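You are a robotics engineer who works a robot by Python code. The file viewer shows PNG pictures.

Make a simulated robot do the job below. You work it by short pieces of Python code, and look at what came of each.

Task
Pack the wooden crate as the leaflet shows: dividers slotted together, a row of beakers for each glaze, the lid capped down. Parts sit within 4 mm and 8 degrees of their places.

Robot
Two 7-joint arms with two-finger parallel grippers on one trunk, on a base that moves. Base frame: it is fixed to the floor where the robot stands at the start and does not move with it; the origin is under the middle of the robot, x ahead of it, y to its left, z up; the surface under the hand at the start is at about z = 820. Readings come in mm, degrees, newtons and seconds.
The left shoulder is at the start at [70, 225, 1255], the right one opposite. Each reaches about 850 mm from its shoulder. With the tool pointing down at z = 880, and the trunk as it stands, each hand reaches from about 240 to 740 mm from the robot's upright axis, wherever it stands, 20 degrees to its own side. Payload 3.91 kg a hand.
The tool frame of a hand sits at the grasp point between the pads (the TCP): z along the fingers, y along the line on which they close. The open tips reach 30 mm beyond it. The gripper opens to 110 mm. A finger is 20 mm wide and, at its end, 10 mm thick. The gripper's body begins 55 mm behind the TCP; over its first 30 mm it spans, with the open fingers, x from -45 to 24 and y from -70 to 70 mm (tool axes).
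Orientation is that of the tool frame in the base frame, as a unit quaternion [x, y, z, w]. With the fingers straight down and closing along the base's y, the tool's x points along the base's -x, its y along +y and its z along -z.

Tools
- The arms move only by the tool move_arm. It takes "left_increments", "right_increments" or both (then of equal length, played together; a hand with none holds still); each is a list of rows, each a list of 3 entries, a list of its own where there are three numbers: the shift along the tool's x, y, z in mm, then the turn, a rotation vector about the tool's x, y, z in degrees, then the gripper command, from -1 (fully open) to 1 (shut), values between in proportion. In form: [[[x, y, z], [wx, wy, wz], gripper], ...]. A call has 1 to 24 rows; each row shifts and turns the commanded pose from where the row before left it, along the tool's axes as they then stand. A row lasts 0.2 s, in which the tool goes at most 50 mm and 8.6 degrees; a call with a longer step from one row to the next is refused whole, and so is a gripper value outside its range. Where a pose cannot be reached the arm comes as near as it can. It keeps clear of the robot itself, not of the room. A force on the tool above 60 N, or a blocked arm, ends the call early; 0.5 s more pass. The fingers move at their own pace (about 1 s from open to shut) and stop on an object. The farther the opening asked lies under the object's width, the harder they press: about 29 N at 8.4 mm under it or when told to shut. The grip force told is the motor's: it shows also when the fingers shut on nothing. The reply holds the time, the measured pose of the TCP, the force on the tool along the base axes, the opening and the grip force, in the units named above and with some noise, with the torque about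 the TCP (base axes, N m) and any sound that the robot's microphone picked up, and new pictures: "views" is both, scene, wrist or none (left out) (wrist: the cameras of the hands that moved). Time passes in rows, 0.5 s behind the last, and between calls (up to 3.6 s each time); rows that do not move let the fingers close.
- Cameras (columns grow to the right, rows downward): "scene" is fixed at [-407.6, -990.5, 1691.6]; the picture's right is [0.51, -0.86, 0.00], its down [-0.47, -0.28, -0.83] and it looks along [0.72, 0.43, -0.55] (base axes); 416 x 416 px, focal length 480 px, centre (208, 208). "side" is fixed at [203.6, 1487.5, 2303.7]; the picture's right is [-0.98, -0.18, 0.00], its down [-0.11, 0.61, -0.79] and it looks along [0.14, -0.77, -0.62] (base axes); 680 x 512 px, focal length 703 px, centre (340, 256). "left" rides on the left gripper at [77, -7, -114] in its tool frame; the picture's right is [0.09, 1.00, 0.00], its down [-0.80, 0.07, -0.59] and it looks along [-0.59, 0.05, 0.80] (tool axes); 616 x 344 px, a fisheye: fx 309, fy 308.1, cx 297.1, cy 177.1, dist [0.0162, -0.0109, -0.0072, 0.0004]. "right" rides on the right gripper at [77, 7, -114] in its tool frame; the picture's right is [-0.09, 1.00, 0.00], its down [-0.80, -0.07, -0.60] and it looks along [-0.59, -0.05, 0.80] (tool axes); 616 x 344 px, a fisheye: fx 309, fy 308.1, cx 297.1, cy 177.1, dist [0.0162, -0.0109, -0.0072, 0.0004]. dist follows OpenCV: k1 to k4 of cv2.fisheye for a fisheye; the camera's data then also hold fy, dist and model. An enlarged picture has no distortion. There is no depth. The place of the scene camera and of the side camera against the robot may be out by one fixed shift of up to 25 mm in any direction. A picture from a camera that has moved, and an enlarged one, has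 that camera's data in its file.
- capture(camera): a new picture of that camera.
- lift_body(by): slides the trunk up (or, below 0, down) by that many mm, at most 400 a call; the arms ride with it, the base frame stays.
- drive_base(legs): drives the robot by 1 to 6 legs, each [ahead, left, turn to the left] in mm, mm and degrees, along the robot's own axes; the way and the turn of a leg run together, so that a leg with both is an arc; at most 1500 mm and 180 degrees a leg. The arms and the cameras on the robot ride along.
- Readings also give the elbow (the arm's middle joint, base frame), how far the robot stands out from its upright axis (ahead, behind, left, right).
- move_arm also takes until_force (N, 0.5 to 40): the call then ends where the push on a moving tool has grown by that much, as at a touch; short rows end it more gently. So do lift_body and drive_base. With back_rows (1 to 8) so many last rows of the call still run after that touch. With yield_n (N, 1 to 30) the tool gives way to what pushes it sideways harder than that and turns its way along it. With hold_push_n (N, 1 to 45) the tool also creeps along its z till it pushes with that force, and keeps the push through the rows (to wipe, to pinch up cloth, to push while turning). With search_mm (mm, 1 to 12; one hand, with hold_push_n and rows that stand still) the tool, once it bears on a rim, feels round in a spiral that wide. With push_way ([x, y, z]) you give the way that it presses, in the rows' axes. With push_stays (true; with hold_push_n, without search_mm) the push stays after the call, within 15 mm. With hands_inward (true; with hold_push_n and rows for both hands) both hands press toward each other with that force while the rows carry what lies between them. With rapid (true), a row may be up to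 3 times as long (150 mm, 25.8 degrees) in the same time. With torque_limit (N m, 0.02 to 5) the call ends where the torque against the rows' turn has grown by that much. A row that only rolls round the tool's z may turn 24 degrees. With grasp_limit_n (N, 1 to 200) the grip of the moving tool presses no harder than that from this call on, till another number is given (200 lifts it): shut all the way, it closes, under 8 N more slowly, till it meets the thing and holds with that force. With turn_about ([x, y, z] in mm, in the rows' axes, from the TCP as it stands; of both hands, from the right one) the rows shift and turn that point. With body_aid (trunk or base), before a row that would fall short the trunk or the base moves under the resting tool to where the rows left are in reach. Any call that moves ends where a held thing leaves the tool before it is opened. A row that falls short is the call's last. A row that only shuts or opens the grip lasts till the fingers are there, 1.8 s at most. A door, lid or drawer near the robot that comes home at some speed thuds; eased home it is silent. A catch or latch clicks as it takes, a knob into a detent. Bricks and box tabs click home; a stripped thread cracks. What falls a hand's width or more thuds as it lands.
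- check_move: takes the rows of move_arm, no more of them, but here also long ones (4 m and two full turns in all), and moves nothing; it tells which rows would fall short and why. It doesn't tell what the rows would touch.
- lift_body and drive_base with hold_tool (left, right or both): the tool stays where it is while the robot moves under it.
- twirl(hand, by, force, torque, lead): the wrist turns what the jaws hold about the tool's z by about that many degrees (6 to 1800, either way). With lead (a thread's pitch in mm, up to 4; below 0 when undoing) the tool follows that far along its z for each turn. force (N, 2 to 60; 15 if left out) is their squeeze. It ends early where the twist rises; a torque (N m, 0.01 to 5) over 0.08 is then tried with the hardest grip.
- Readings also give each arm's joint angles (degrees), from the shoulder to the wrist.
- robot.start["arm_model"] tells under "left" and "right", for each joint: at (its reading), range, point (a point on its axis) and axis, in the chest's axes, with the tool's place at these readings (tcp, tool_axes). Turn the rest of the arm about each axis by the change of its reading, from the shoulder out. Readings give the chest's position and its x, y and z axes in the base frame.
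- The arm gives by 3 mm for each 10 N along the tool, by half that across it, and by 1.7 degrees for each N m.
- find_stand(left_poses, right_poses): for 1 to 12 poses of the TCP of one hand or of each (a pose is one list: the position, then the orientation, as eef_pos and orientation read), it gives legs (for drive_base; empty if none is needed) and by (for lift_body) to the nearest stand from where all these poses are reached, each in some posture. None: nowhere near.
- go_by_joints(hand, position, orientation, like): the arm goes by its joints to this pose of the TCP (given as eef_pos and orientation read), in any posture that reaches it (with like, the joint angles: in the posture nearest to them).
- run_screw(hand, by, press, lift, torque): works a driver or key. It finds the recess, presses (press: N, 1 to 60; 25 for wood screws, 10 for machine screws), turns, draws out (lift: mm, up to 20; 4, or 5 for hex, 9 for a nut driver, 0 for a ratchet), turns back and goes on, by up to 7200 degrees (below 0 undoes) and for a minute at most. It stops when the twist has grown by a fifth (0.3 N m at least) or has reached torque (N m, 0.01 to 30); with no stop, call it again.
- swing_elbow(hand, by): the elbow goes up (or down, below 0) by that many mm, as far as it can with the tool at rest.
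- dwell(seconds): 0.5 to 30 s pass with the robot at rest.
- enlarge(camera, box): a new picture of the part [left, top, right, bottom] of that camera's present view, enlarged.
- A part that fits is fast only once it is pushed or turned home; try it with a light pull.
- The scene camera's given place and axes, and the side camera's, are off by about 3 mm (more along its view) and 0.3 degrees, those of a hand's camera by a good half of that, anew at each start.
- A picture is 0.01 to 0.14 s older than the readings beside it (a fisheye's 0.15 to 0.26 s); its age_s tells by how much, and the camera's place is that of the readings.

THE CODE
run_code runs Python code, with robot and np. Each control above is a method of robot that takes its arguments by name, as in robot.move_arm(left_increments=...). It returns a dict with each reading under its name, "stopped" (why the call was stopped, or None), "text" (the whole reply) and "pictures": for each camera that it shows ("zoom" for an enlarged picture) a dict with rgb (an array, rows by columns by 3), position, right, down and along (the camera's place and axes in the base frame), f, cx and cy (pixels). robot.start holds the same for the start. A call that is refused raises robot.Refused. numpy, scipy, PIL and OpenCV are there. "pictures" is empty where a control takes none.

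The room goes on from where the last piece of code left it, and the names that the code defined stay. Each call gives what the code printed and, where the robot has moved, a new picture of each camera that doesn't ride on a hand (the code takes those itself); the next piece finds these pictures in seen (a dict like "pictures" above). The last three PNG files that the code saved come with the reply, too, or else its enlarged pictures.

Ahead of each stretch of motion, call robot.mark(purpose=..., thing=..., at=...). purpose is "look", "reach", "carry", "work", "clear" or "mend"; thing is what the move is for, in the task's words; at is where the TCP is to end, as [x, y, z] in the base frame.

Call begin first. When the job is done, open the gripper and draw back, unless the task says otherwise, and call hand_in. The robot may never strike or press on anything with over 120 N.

Request:
begin()

```text
The code runs in /workdir/runs/start0.
time_s: 0.0
left_eef_pos: [511.5, -11.1, 1082.1]
left_orientation: [0.0, 1.0, 0.0, 0.0]
left_force: [0.1, -0.2, 0.2]
left_ft_torque: [0.01, -0.02, 0.0]
left_opening: 110.0
left_grip_force: 0.1
left_joint angles: [111.9, 5.4, -104.1, 76.4, -83.7, 23.8, 159.6]
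left_elbow: [352.1, 232.7, 1362.1]
right_eef_pos: [366.8, -356.8, 1147.0]
right_orientation: [-0.001, 1.0, 0.001, -0.001]
right_force: [0.4, -0.2, 0.8]
right_ft_torque: [0.01, 0.04, 0.0]
right_opening: 110.1
right_grip_force: 0.0
right_joint angles: [-2.4, 121.1, 17.9, 122.1, -84.0, 33.6, 129.6]
right_elbow: [96.9, -481.8, 1413.3]
trunk travel left (down, up): [-750.0, 190.0]
robot x, y, heading: [1.3, 2.7, 0.0]
stands out: [560.0, 265.0, 302.0, 562.0]
chest position: [4.8, -0.7, 1253.9]
chest axes: [[1.0, 0.0, -0.0038], [0.0, 1.0, 0.0018], [0.0038, -0.0018, 1.0]]
at 0 s; pictures: scene, side
```

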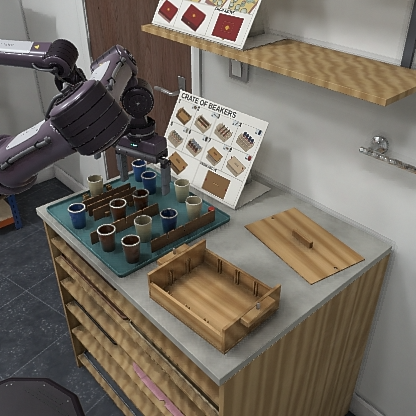

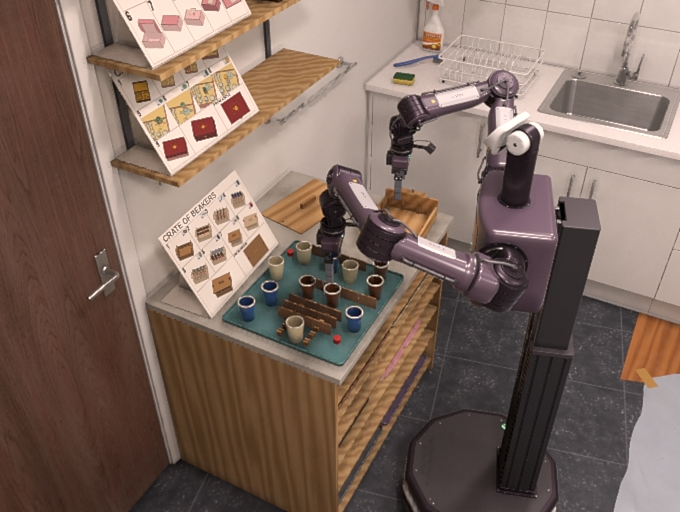

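```python
from PIL import Image
import cv2
def save(p,name):
    Image.fromarray(p['rgb'] if isinstance(p,dict) else p).save(name)
print(robot.start.keys())
print(robot.start['arm_model'])
z=robot.enlarge(camera='scene',box=[160,85,275,210]); save(z['pictures']['zoom'],'a.png'); print(z['text'])
z=robot.enlarge(camera='side',box=[150,165,290,325]); save(z['pictures']['zoom'],'b.png')
z=robot.enlarge(camera='side',box=[215,225,415,375]); save(z['pictures']['zoom'],'c.png')
print({k:v for k,v in z['pictures']['zoom'].items() if k!='rgb'}, z['pictures']['zoom']['rgb'].shape)
```

```text
dict_keys(['stopped', 'text', 'time_s', 'left_eef_pos', 'left_orientation', 'left_force', 'left_ft_torque', 'left_opening', 'left_grip_force', 'left_joint angles', 'left_elbow', 'right_eef_pos', 'right_orientation', 'right_force', 'right_ft_torque', 'right_opening', 'right_grip_force', 'right_joint angles', 'right_elbow', 'trunk travel left (down, up)', 'robot x, y, heading', 'stands out', 'chest position', 'chest axes', 'pictures', 'arm_model'])
{'left': {'at': [111.85, 5.45, -104.09, 76.38, -83.69, 23.83, 159.56], 'range': [[-66.0, 170.0], [-23.0, 147.0], [-147.0, 147.0], [2.0, 144.0], [-84.0, 84.0], [-115.0, 115.0], [-172.0, 172.0]], 'point': [[65.3, 157.2, 0.2], [65.3, 227.2, 0.0], [148.3, 235.8, 33.7], [345.6, 236.6, 108.4], [473.6, -18.2, 89.2], [502.4, -7.8, 20.7], [502.7, -7.9, -34.3]], 'axis': [[0.0, -1.0, 0.0018], [-0.3757, 0.0016, 0.9268], [-0.9226, -0.0955, -0.3738], [0.343, 0.2408, -0.908], [-0.855, -0.3204, -0.4079], [-0.349, 0.9371, -0.0044], [-0.0055, 0.0026, 1.0]], 'slides': [False, False, False, False, False, False, False], 'tcp': [503.4, -8.3, -169.3], 'tool_axes': [[-1.0, 0.0003, -0.0055], [0.0003, 1.0, -0.0026], [0.0055, -0.0026, -1.0]]}, 'right': {'at': [-2.44, 121.09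, 17.89, 122.1, -83.96, 33.58, 129.63], 'range': [[-66.0, 170.0], [-23.0, 147.0], [-147.0, 147.0], [2.0, 144.0], [-84.0, 84.0], [-115.0, 115.0], [-172.0, 172.0]], 'point': [[65.3, -152.8, 0.7], [65.3, -222.8, 0.8], [67.1, -299.8, 47.4], [90.5, -476.2, 160.6], [330.1, -321.1, 147.9], [357.0, -353.2, 85.7], [357.3, -353.4, 30.7]], 'axis': [[0.0, -1.0, 0.0018], [-0.9992, 0.0001, 0.0388], [0.02, -0.8554, 0.5175], [-0.2753, 0.4929, 0.8254], [0.5277, -0.6401, 0.5583], [0.7701, 0.6379, 0.0034], [0.0066, -0.0026, -1.0]], 'slides': [False, False, False, False, False, False, False], 'tcp': [358.2, -353.7, -104.3], 'tool_axes': [[-1.0, -0.0001, -0.0066], [-0.0001, 1.0, -0.0026], [0.0066, -0.0026, -1.0]]}}
3.33 times; it has an f, cx and cy of its own
{'position': array([ 203.6, 1487.5, 2303.7]), 'right': array([-0.9839, -0.1789,  0.    ]), 'down': array([-0.1107,  0.6091, -0.7853]), 'along': array([ 0.1405, -0.7726, -0.6191]), 'f': 2391.4, 'cx': 425.0, 'cy': 106.4, 'age_s': 0.069} (512, 680, 3)
at 0 s; pictures: a.png, b.png, c.png
```

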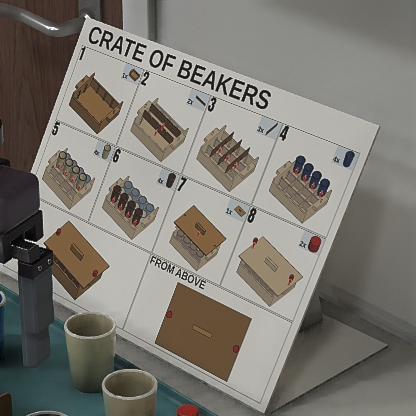

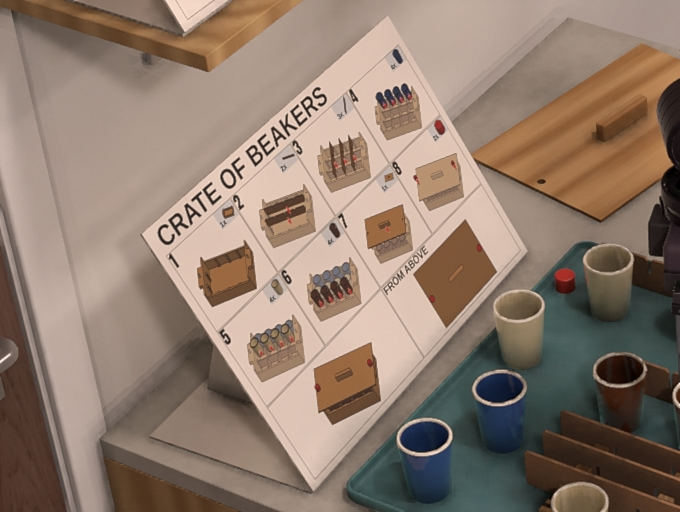

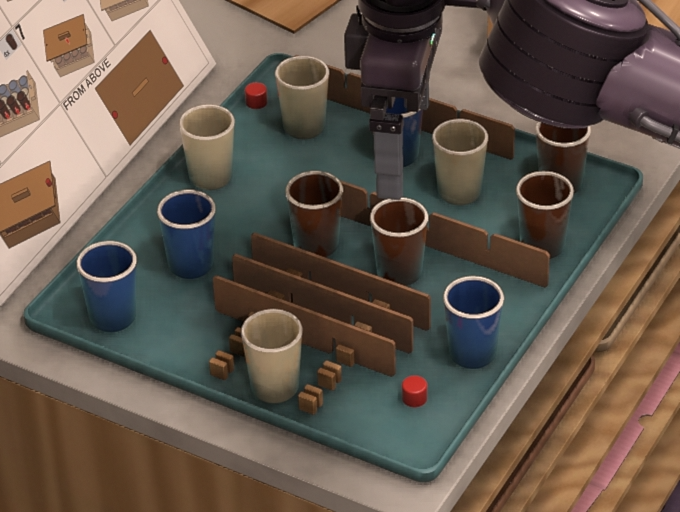

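```python
def zoom(cam,box,name=None,scale=1):
    z=robot.enlarge(camera=cam,box=box)['pictures']['zoom']
    if name:
        im=z['rgb']
        if scale!=1: im=cv2.resize(im,None,fx=scale,fy=scale,interpolation=cv2.INTER_CUBIC)
        save(im,name)
    return z
zoom('scene',[170,95,225,150],'a.png',2)
zoom('scene',[210,105,265,160],'b.png',2)
zoom('scene',[165,125,245,205],'c.png',2)
```

```text
at 0 s; pictures: a.png, b.png, c.png
```

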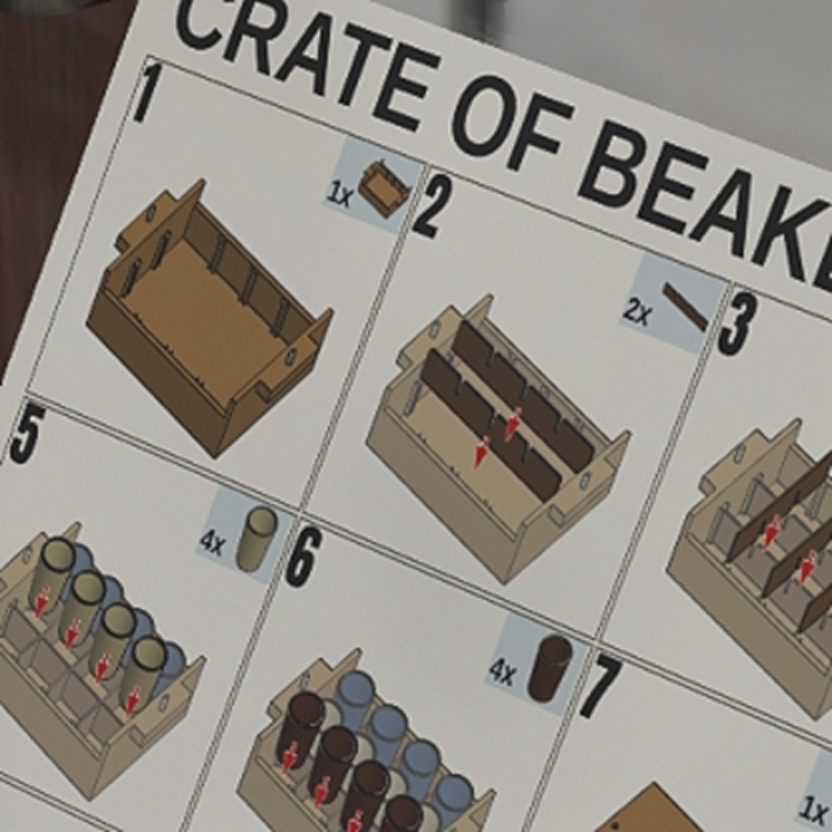

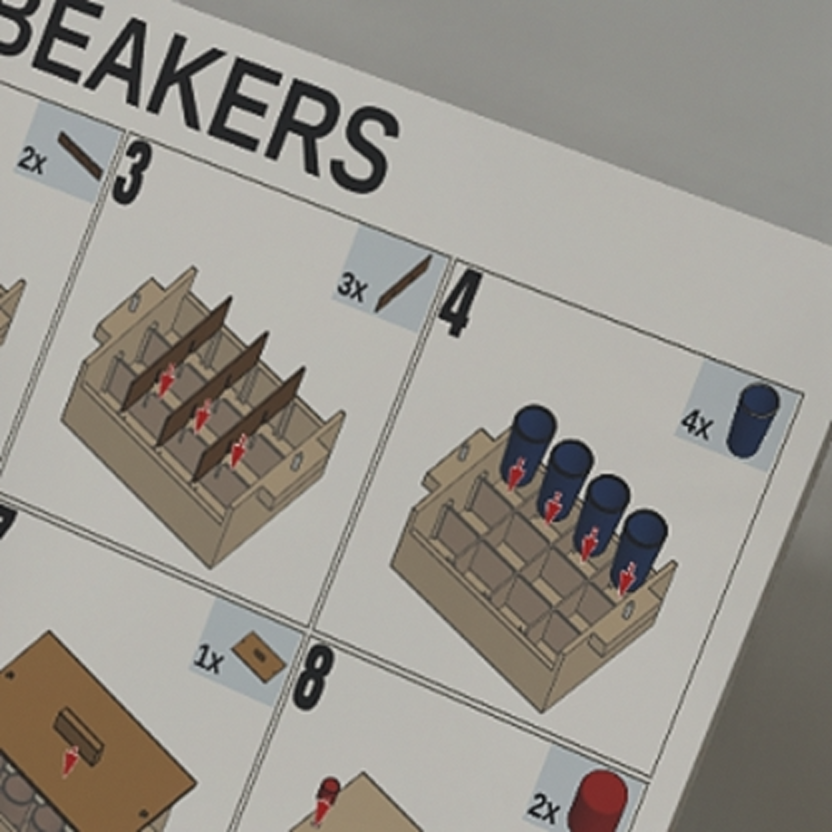

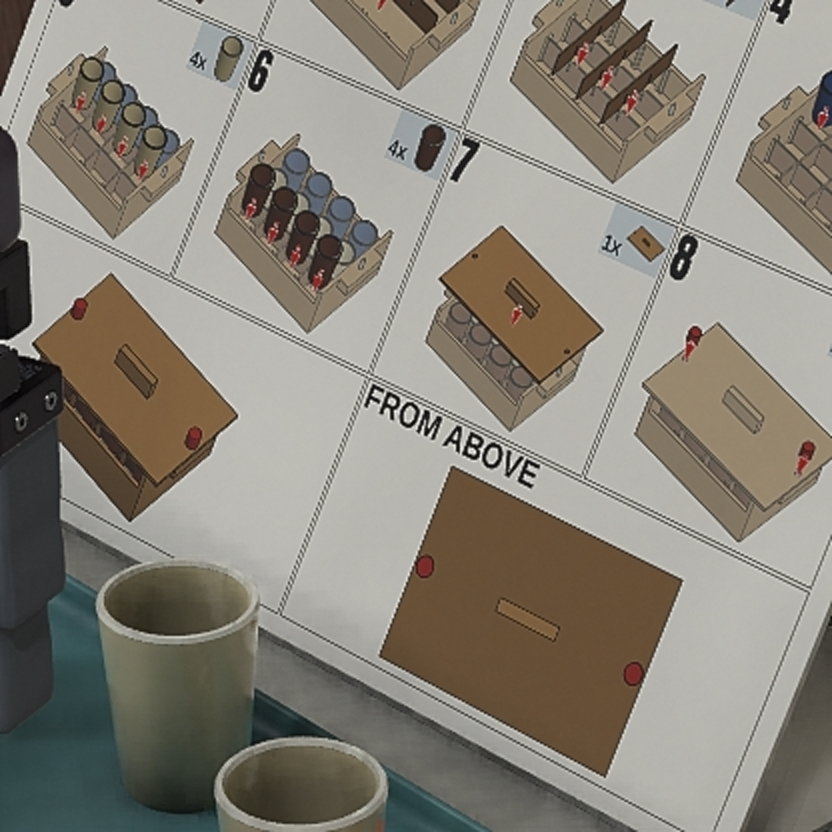

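```python
zoom('side',[175,195,255,255],'a.png',1.5)
l=robot.capture(camera='left')['pictures']['left']; save(cv2.resize(l['rgb'],None,fx=2,fy=2,interpolation=cv2.INTER_CUBIC),'b.png')
r=robot.capture(camera='right')['pictures']['right']; save(cv2.resize(r['rgb'],None,fx=2,fy=2,interpolation=cv2.INTER_CUBIC),'c.png')
print({k:v for k,v in l.items() if k!='rgb'});print({k:v for k,v in r.items() if k!='rgb'})
```

```text
{'position': array([ 434.7,  -18.7, 1194.8]), 'right': array([-0.087 ,  0.9962,  0.0015]), 'down': array([0.803 , 0.0693, 0.5921]), 'along': array([ 0.5897,  0.0527, -0.8059]), 'f': 309.0, 'cx': 297.1, 'cy': 177.1, 'fy': 308.1, 'dist': array([ 0.0162, -0.0109, -0.0072,  0.0004]), 'model': 'fisheye', 'age_s': 0.166}
{'position': array([ 290.6, -351.6, 1260.4]), 'right': array([8.750e-02, 9.961e-01, 6.000e-04]), 'down': array([ 0.8013, -0.0707,  0.5941]), 'along': array([ 0.5919, -0.0515, -0.8044]), 'f': 309.0, 'cx': 297.1, 'cy': 177.1, 'fy': 308.1, 'dist': array([ 0.0162, -0.0109, -0.0072,  0.0004]), 'model': 'fisheye', 'age_s': 0.229}
at 0 s; pictures: a.png, b.png, c.png
```

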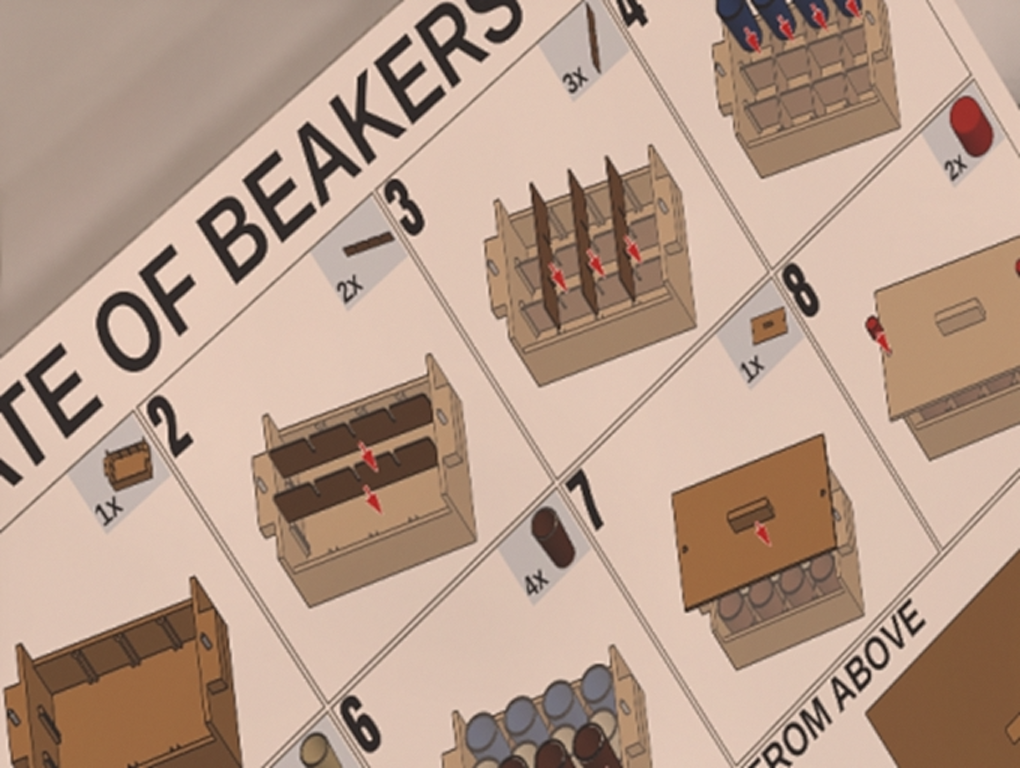

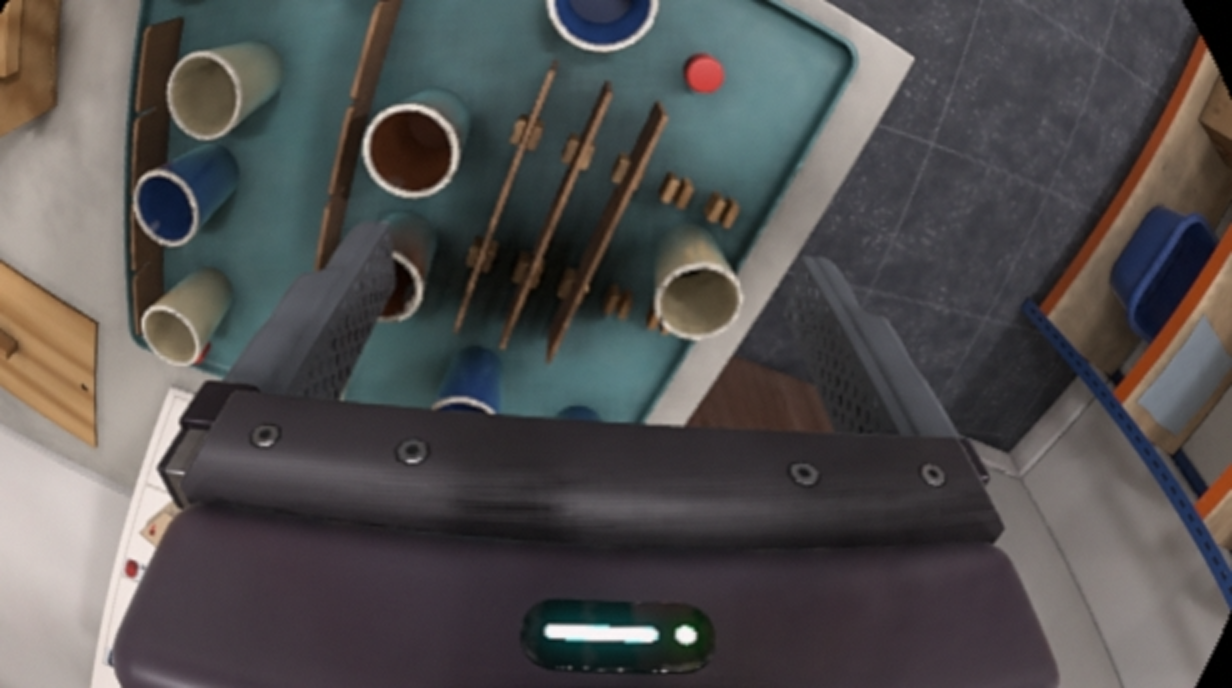

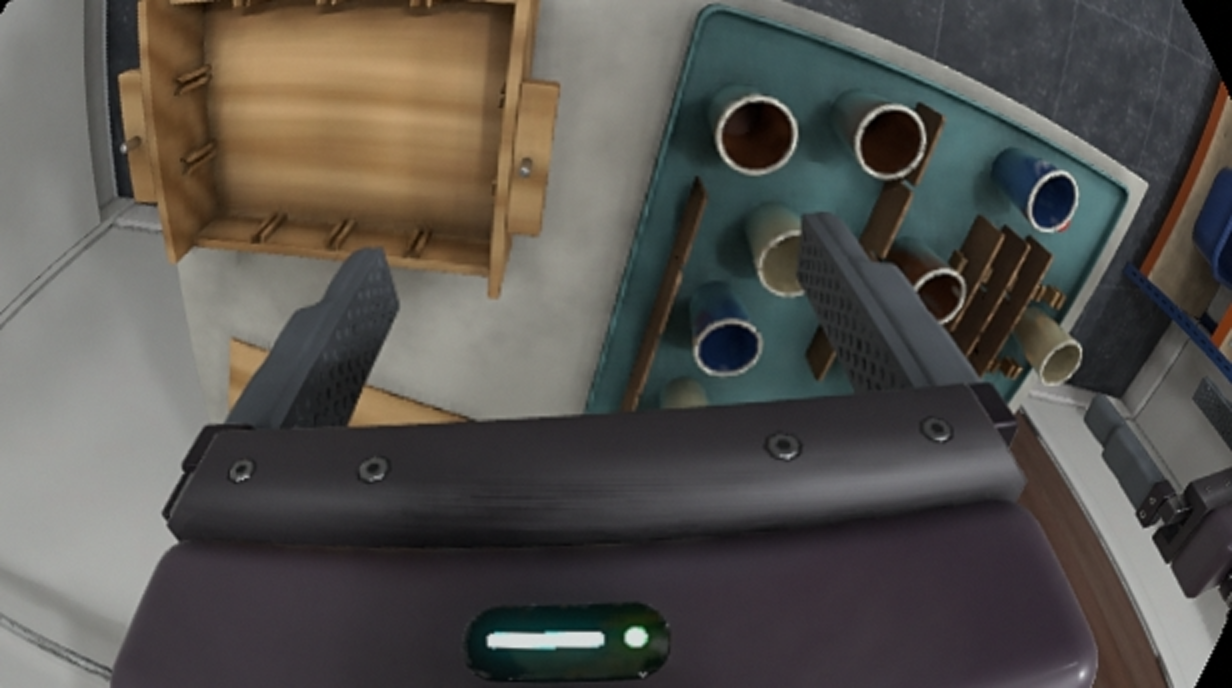

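```python
zoom('scene',[40,160,140,260],'a.png',2)
zoom('scene',[115,165,235,285],'b.png',2)
zoom('scene',[140,225,290,375],'c.png',2)
```

```text
at 0 s; pictures: a.png, b.png, c.png
```

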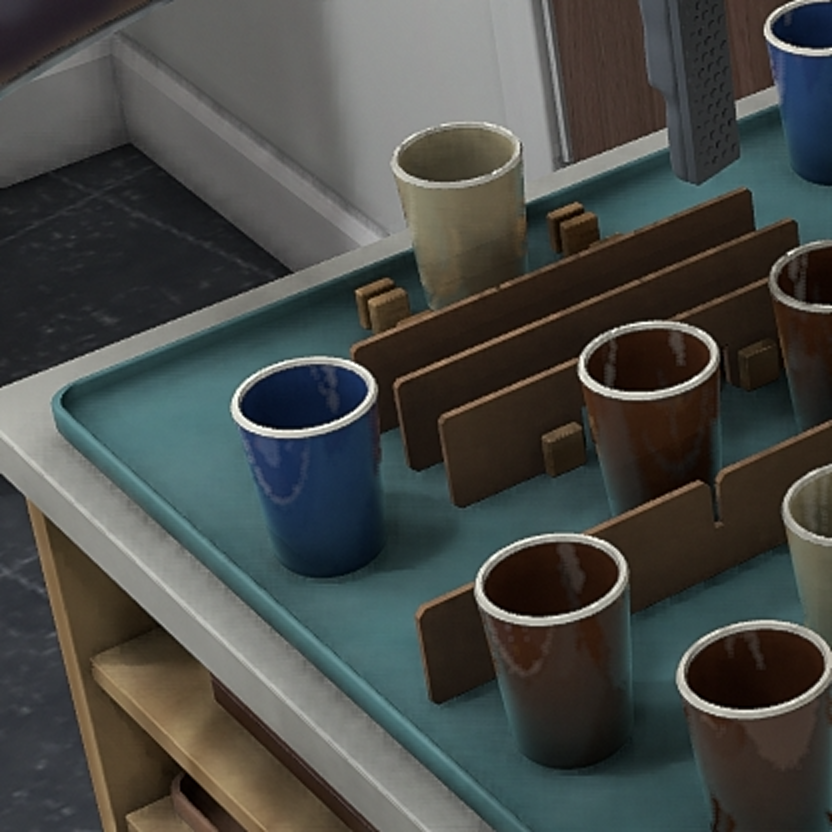

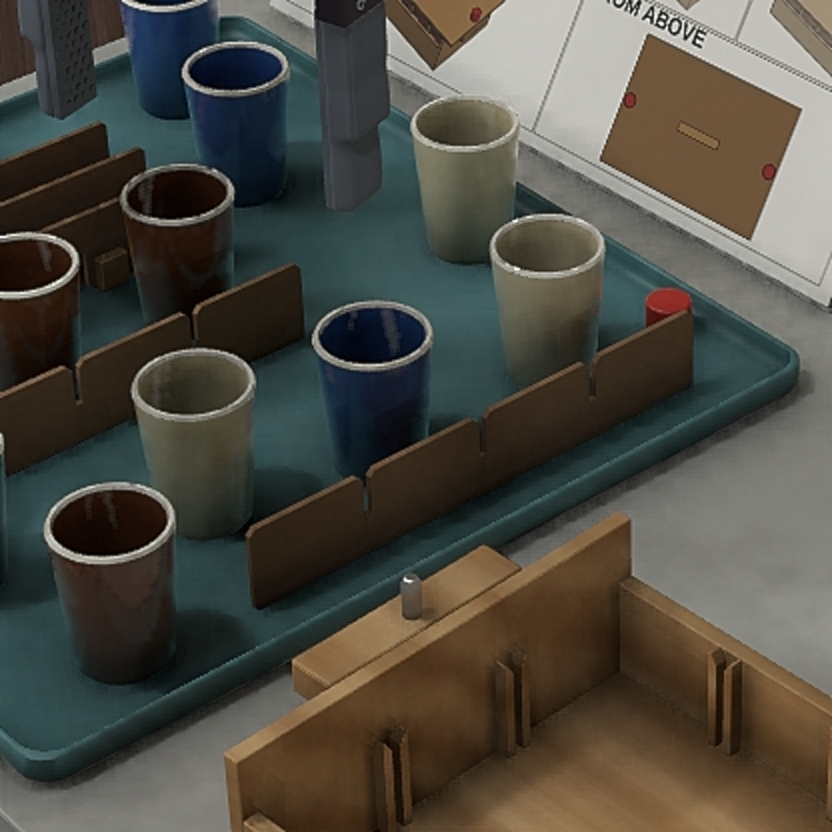

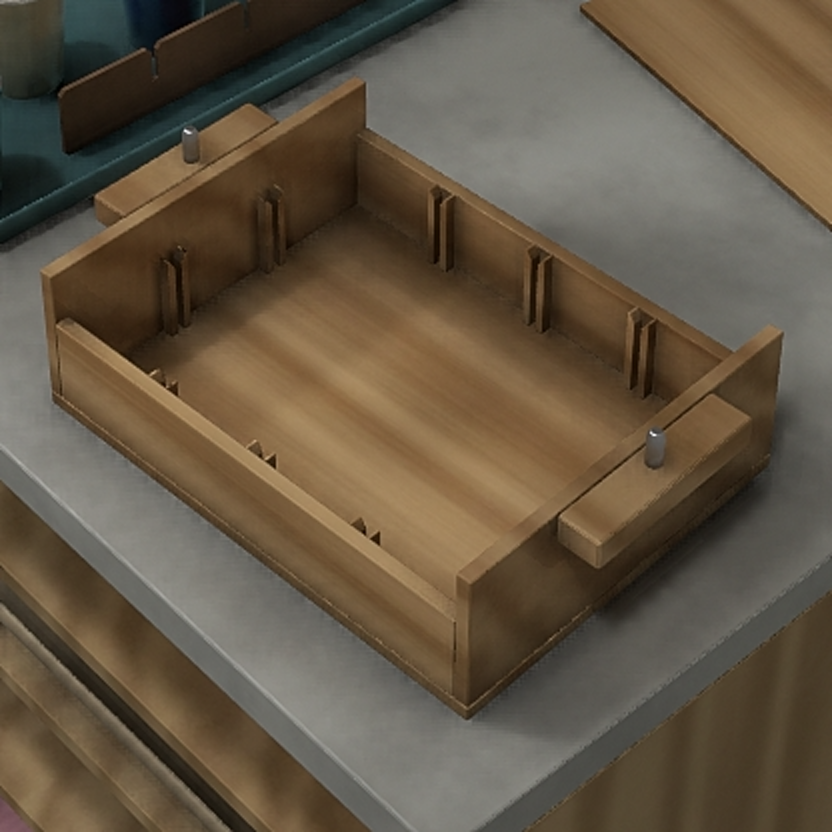

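```python
z=zoom('right',[50,0,290,160],'a.png',2); print({k:v for k,v in z.items() if k!='rgb'}, z['rgb'].shape)
zoom('right',[290,0,500,210],'b.png',2)
zoom('left',[50,0,260,190],'c.png',2)
```

```text
{'position': array([ 290.6, -351.6, 1260.4]), 'right': array([8.750e-02, 9.961e-01, 6.000e-04]), 'down': array([ 0.8013, -0.0707,  0.5941]), 'along': array([ 0.5919, -0.0515, -0.8044]), 'f': 512.2, 'cx': 627.5, 'cy': 547.5, 'age_s': 0.229} (616, 616, 3)
at 0 s; pictures: a.png, b.png, c.png
```

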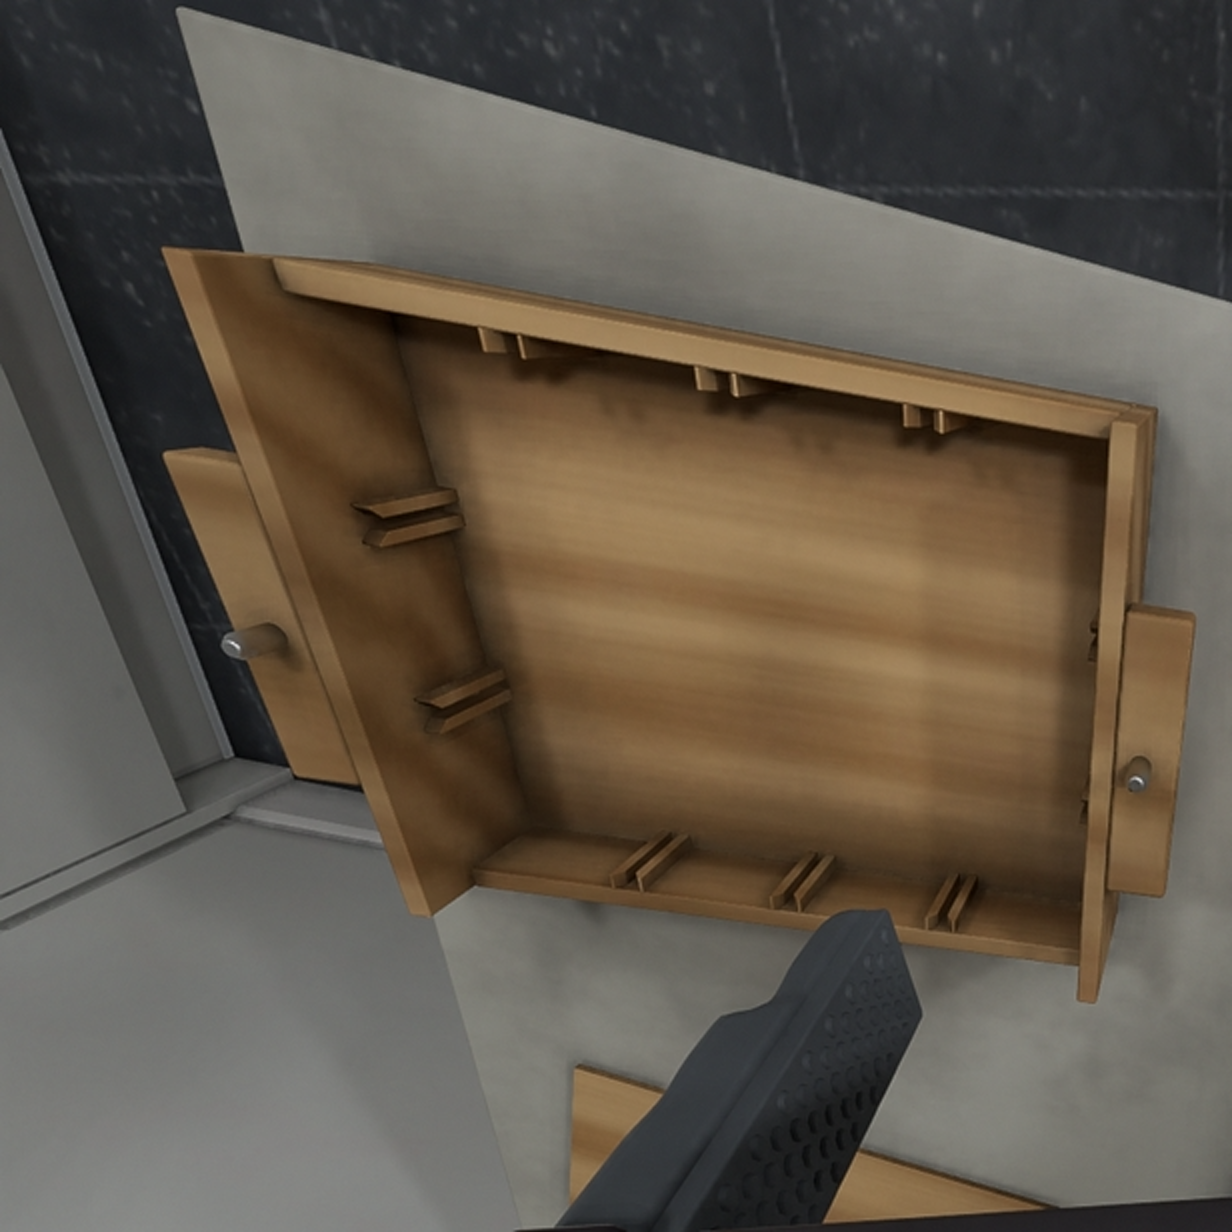

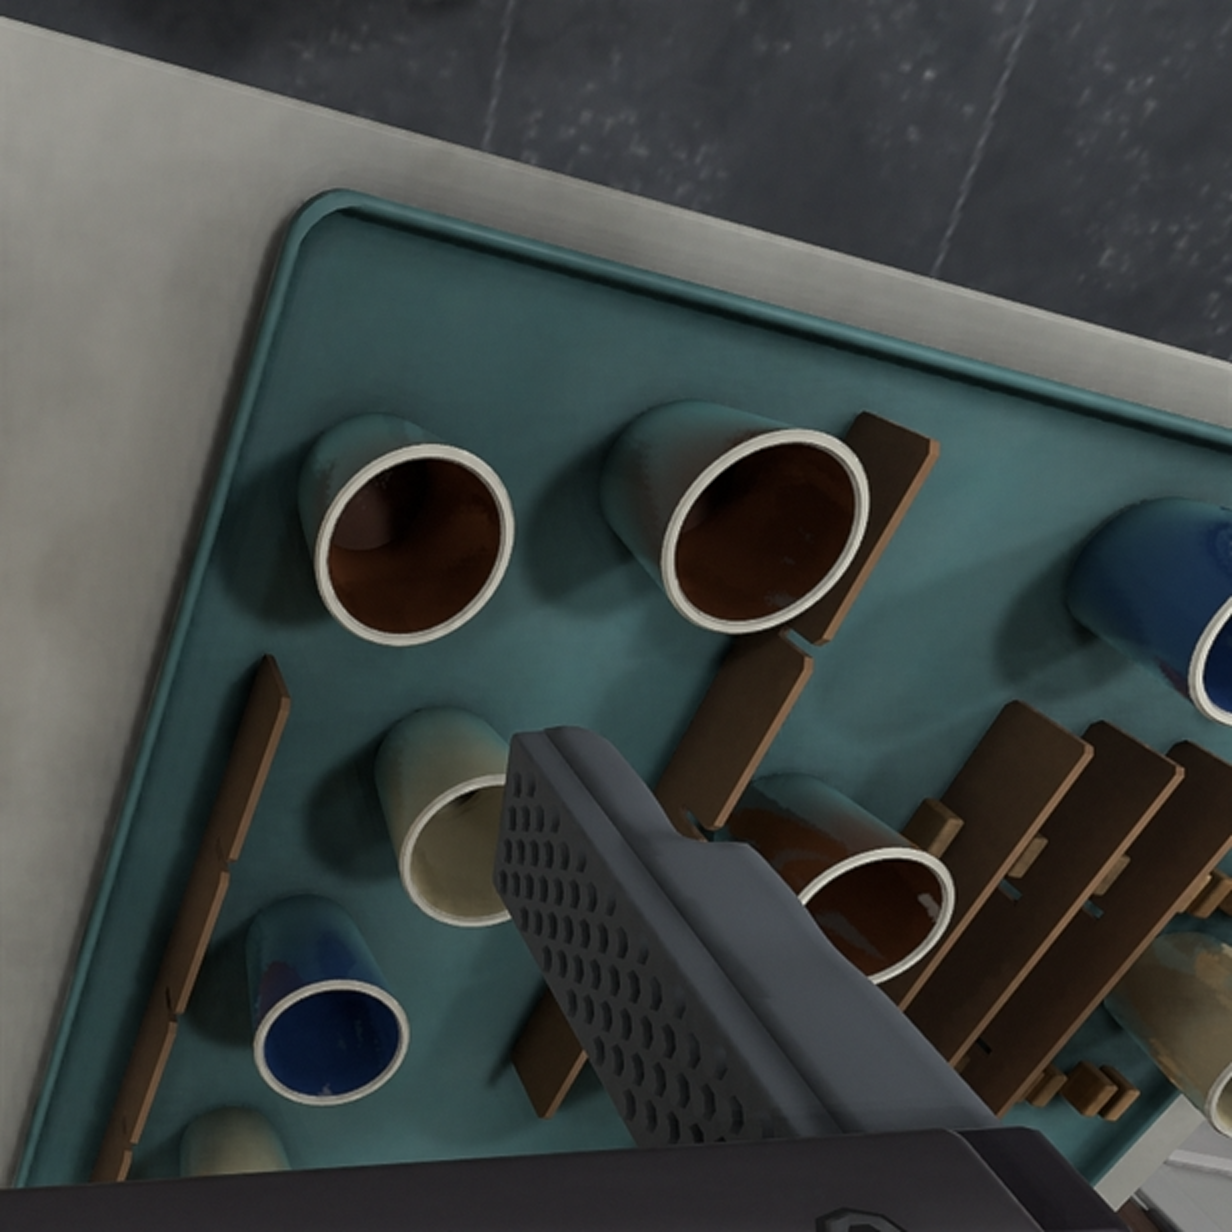

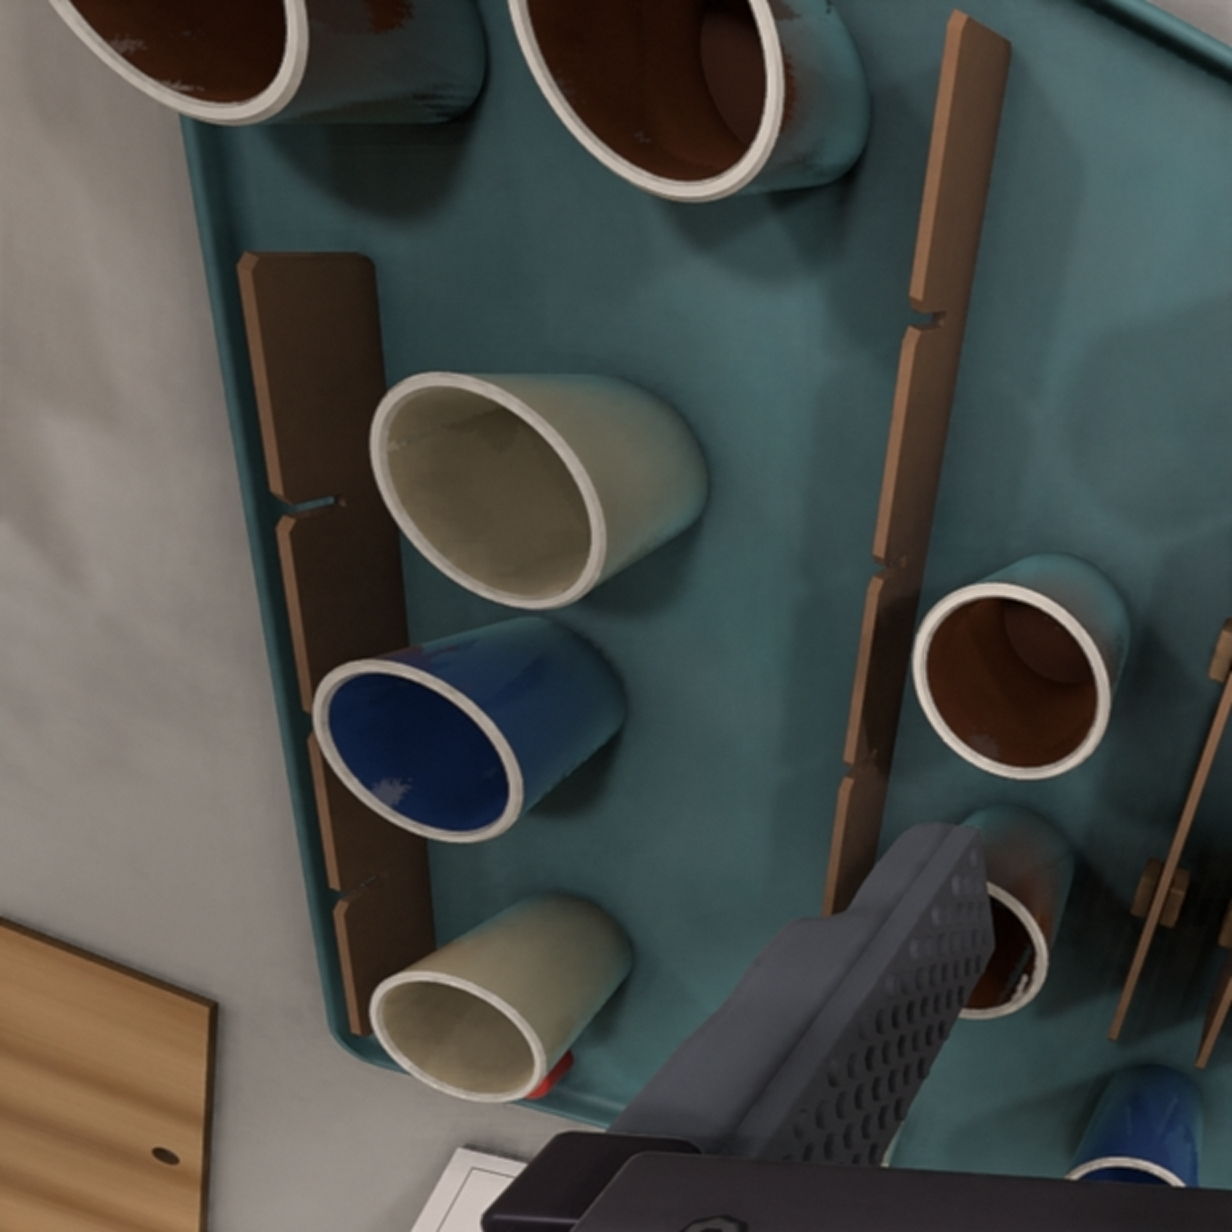

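```python
from scipy.spatial.transform import Rotation as Rot
from scipy.optimize import least_squares
def proj(c,P):
    P=np.asarray(P,float); d=P-np.asarray(c['position'])
    x=d@np.asarray(c['right']); y=d@np.asarray(c['down']); z=d@np.asarray(c['along'])
    if c.get('model')=='fisheye':
        r=np.hypot(x,y); th=np.arctan2(r,z); k=c['dist']
        td=th*(1+k[0]*th**2+k[1]*th**4+k[2]*th**6+k[3]*th**8); s=td/np.maximum(r,1e-9)
        return np.stack([c['f']*x*s+c['cx'],c['fy']*y*s+c['cy']],-1)
    return np.stack([c['f']*x/z+c['cx'],c['f']*y/z+c['cy']],-1)
def ray(c,uv):
    u,v=uv
    if c.get('model')=='fisheye':
        a=(u-c['cx'])/c['f']; b=(v-c['cy'])/c['fy']; td=np.hypot(a,b); th=td; k=c['dist']
        for i in range(20): th=td/(1+k[0]*th**2+k[1]*th**4+k[2]*th**6+k[3]*th**8)
        s=np.tan(th)/max(td,1e-9); a*=s;b*=s
    else: a=(u-c['cx'])/c['f']; b=(v-c['cy'])/c['f']
    d=a*np.asarray(c['right'])+b*np.asarray(c['down'])+np.asarray(c['along']); return d/np.linalg.norm(d)
def hit(c,uv,z):
    d=ray(c,uv); p=np.asarray(c['position']); return p+d*(z-p[2])/d[2]
def tri(*obs):
    A=np.zeros((3,3));b=np.zeros(3)
    for c,uv in obs:
        d=ray(c,uv); M=np.eye(3)-np.outer(d,d); A+=M; b+=M@np.asarray(c['position'])
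    P=np.linalg.solve(A,b)
    e=[np.linalg.norm(np.cross(P-np.asarray(c['position']),ray(c,uv))) for c,uv in obs]
    return P,np.round(e,2)
def ortho(c,z,xr,yr,s=2.0,grid=50):
    # picture: up = +x , left = +y  (as the robot sees it)
    xs=xr[1]-np.arange(int((xr[1]-xr[0])*s))/s; ys=yr[1]-np.arange(int((yr[1]-yr[0])*s))/s
    X,Y=np.meshgrid(xs,ys,indexing='ij'); P=np.stack([X,Y,np.full_like(X,z)],-1)
    uv=proj(c,P).astype(np.float32)
    im=cv2.remap(np.ascontiguousarray(c['rgb']),uv[...,0],uv[...,1],cv2.INTER_CUBIC)
    if grid:
        for x in np.arange(np.ceil(xr[0]/grid)*grid,xr[1],grid):
            r=int(round((xr[1]-x)*s)); cv2.line(im,(0,r),(12,r),(255,255,0),1); cv2.putText(im,str(int(x)),(14,r+4),0,0.4,(255,255,0),1)
            for y in np.arange(np.ceil(yr[0]/grid)*grid,yr[1],grid):
                cv2.drawMarker(im,(int(round((yr[1]-y)*s)),r),(255,255,0),0,5,1)
        for y in np.arange(np.ceil(yr[0]/grid)*grid,yr[1],grid):
            q=int(round((yr[1]-y)*s)); cv2.putText(im,str(int(y)),(q-12,12),0,0.4,(255,255,0),1)
    return im
R0=zoom('right',[50,0,290,160]); R1=zoom('right',[290,0,500,210]); L1=zoom('left',[50,0,260,190])
L2=zoom('left',[210,0,440,230],'a.png',2)
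S_cr=zoom('scene',[140,225,290,375]); S_a=zoom('scene',[40,160,140,260]); S_b=zoom('scene',[115,165,235,285])
D_a=zoom('side',[215,225,415,375])
h=lambda u,v:(u/2-.25,v/2-.25)
# long divider corners, R1 / L1
print('divA near top',tri((R1,h(286,699)),(L1,h(243,262))))
print('divB near top',tri((R1,h(936,446)),(L1,h(955,17))))
print('divB notch1',tri((R1,h(817,648)),(L1,h(914,317))))
print('divA notch1',tri((R1,h(228,866)),(L1,h(283,508))))
print('tray corner', hit(R1,h(330,195),830))
# crate pins
print('pin L',tri((R0,h(1136,781)),(S_cr,h(190,128))))
print('pin R',tri((R0,h(232,645)),(S_cr,h(656,432))))
print('corner NR',tri((R0,h(163,248)),(S_cr,h(469,582))))
print('corner FR',tri((R0,h(413,915)),(S_cr,h(783,331))))
print('corner FL',tri((R0,h(1096,1002)),(S_cr,h(354,77))))
print('corner NL',tri((R0,h(1136,423)),(S_cr,h(40,270))))
save(ortho(l,825,(250,800),(-350,250),1.8),'b.png')
save(ortho(r,825,(200,700),(-750,50),1.5),'c.png')
```

```text
divA near top (array([ 457.19051767, -288.17562382,  859.76069076]), array([2.05, 2.05]))
divB near top (array([ 398.62533455, -110.87792311,  861.16101189]), array([1.67, 1.67]))
divB notch1 (array([ 454.55664992, -128.33711928,  860.16921562]), array([1.68, 1.68]))
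divA notch1 (array([ 513.66455369, -305.8388327 ,  858.90742435]), array([1.07, 1.07]))
tray corner [ 325.86780771 -274.32435474  830.        ]
pin L (array([ 409.28055235, -402.44531138,  903.772403  ]), array([3.06, 3.06]))
pin R (array([ 337.63283309, -683.52217951,  908.00913305]), array([4., 4.]))
corner NR (array([ 241.02799044, -649.79445656,  890.10003394]), array([3.76, 3.76]))
corner FR (array([ 440.51034882, -696.94346408,  890.02954705]), array([4.47, 4.47]))
corner FL (array([ 505.79965884, -436.24172089,  886.55715958]), array([4.51, 4.51]))
corner NL (array([ 306.48041658, -388.16478195,  884.19107011]), array([2.31, 2.31]))
at 0 s; pictures: a.png, b.png, c.png
```

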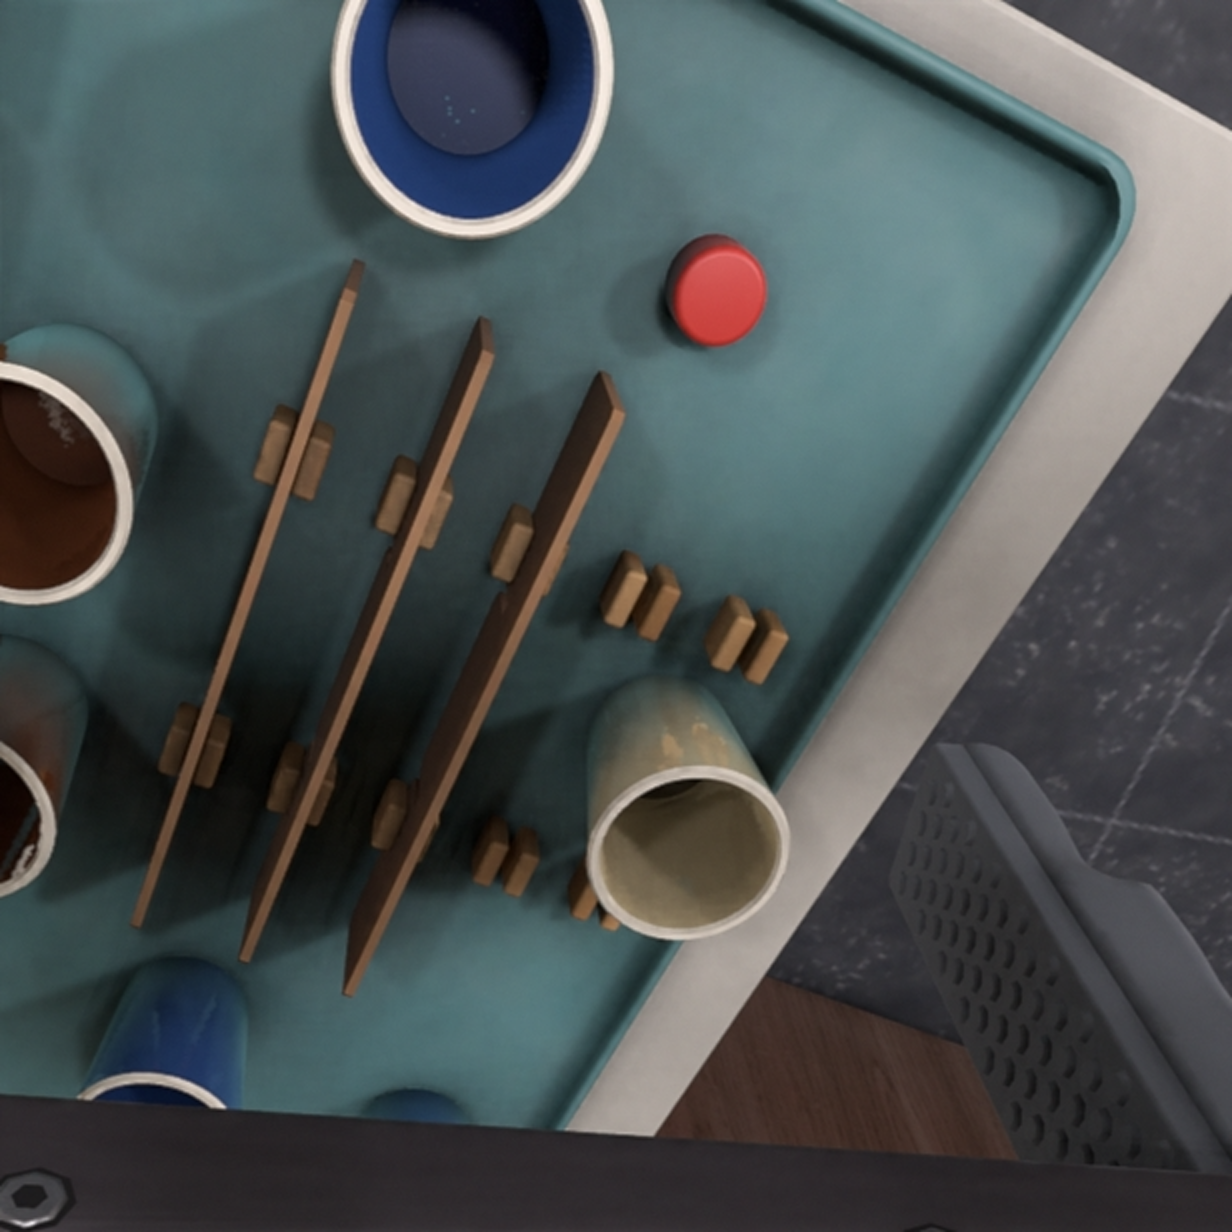

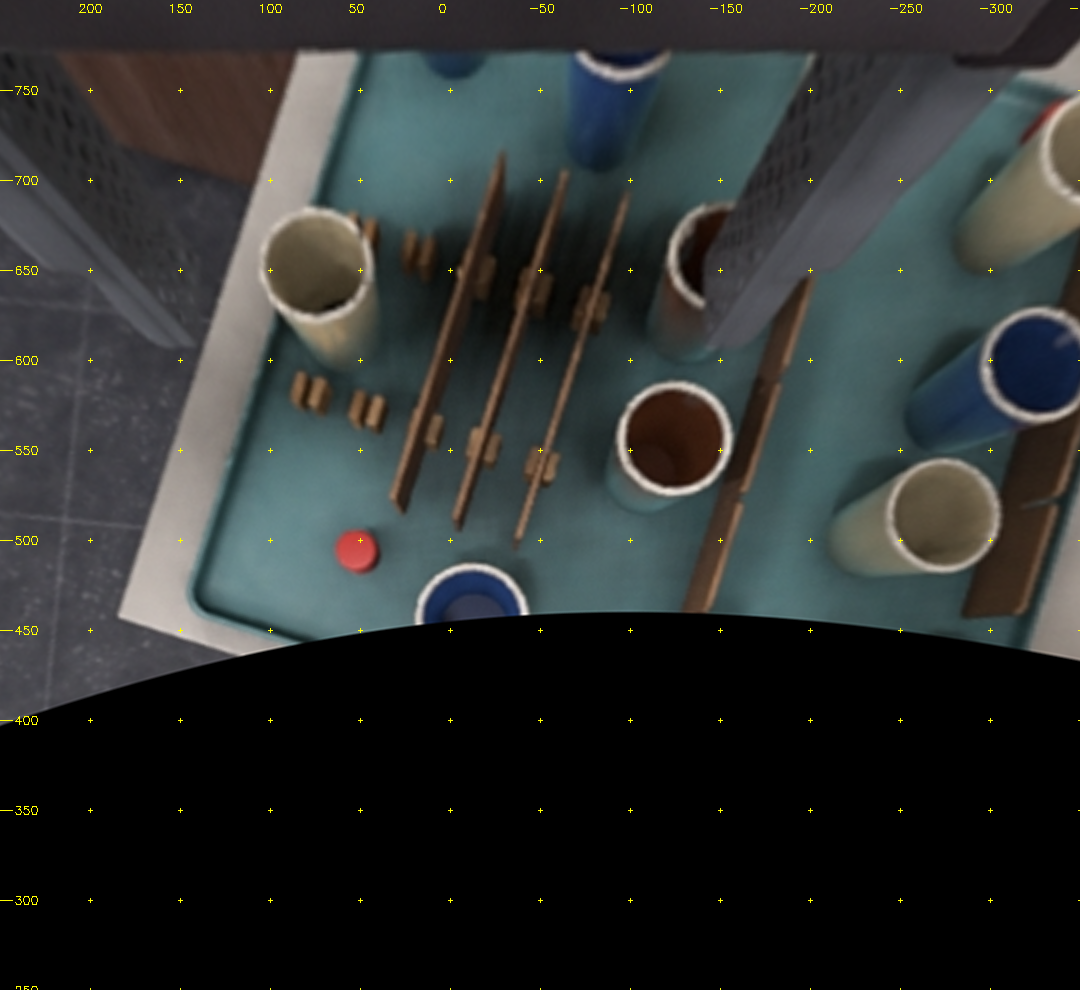

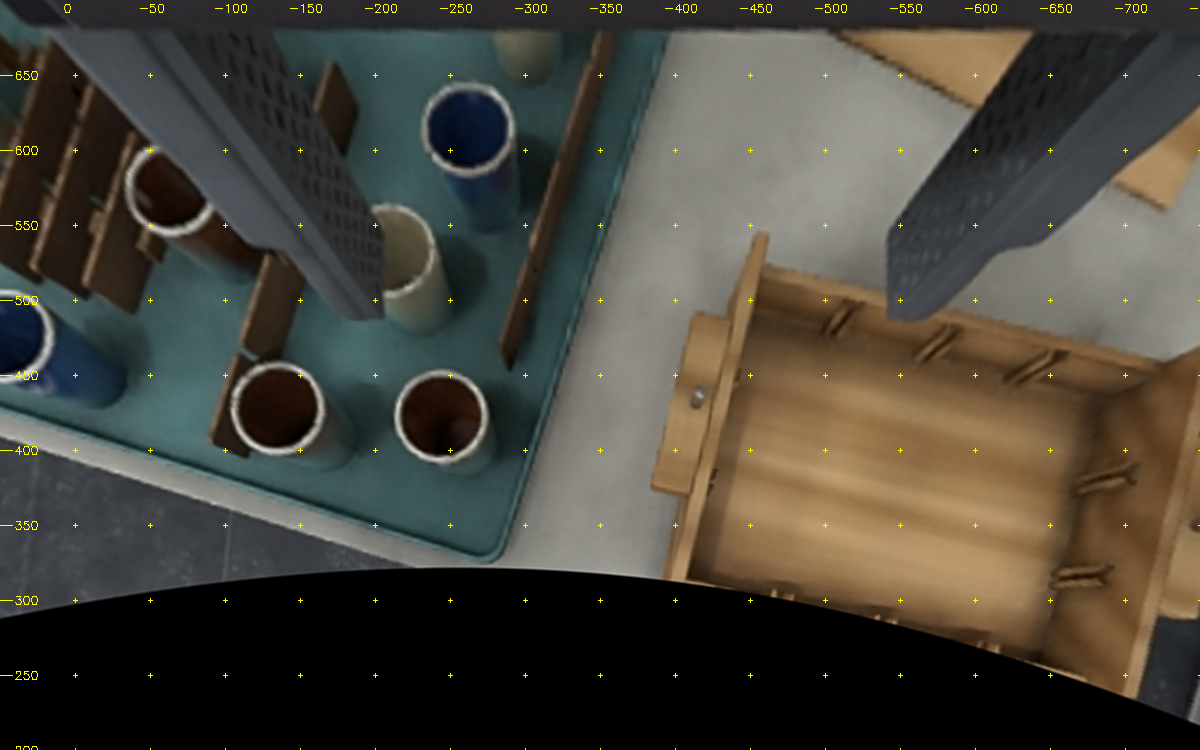

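```python
S_lid=zoom('scene',[235,185,375,305],'a.png',2)
D_lid=zoom('side',[255,165,365,247],'b.png',1.5)
D_cr=zoom('side',[360,175,460,250],'c.png',1.5)
```

```text
at 0 s; pictures: a.png, b.png, c.png
```

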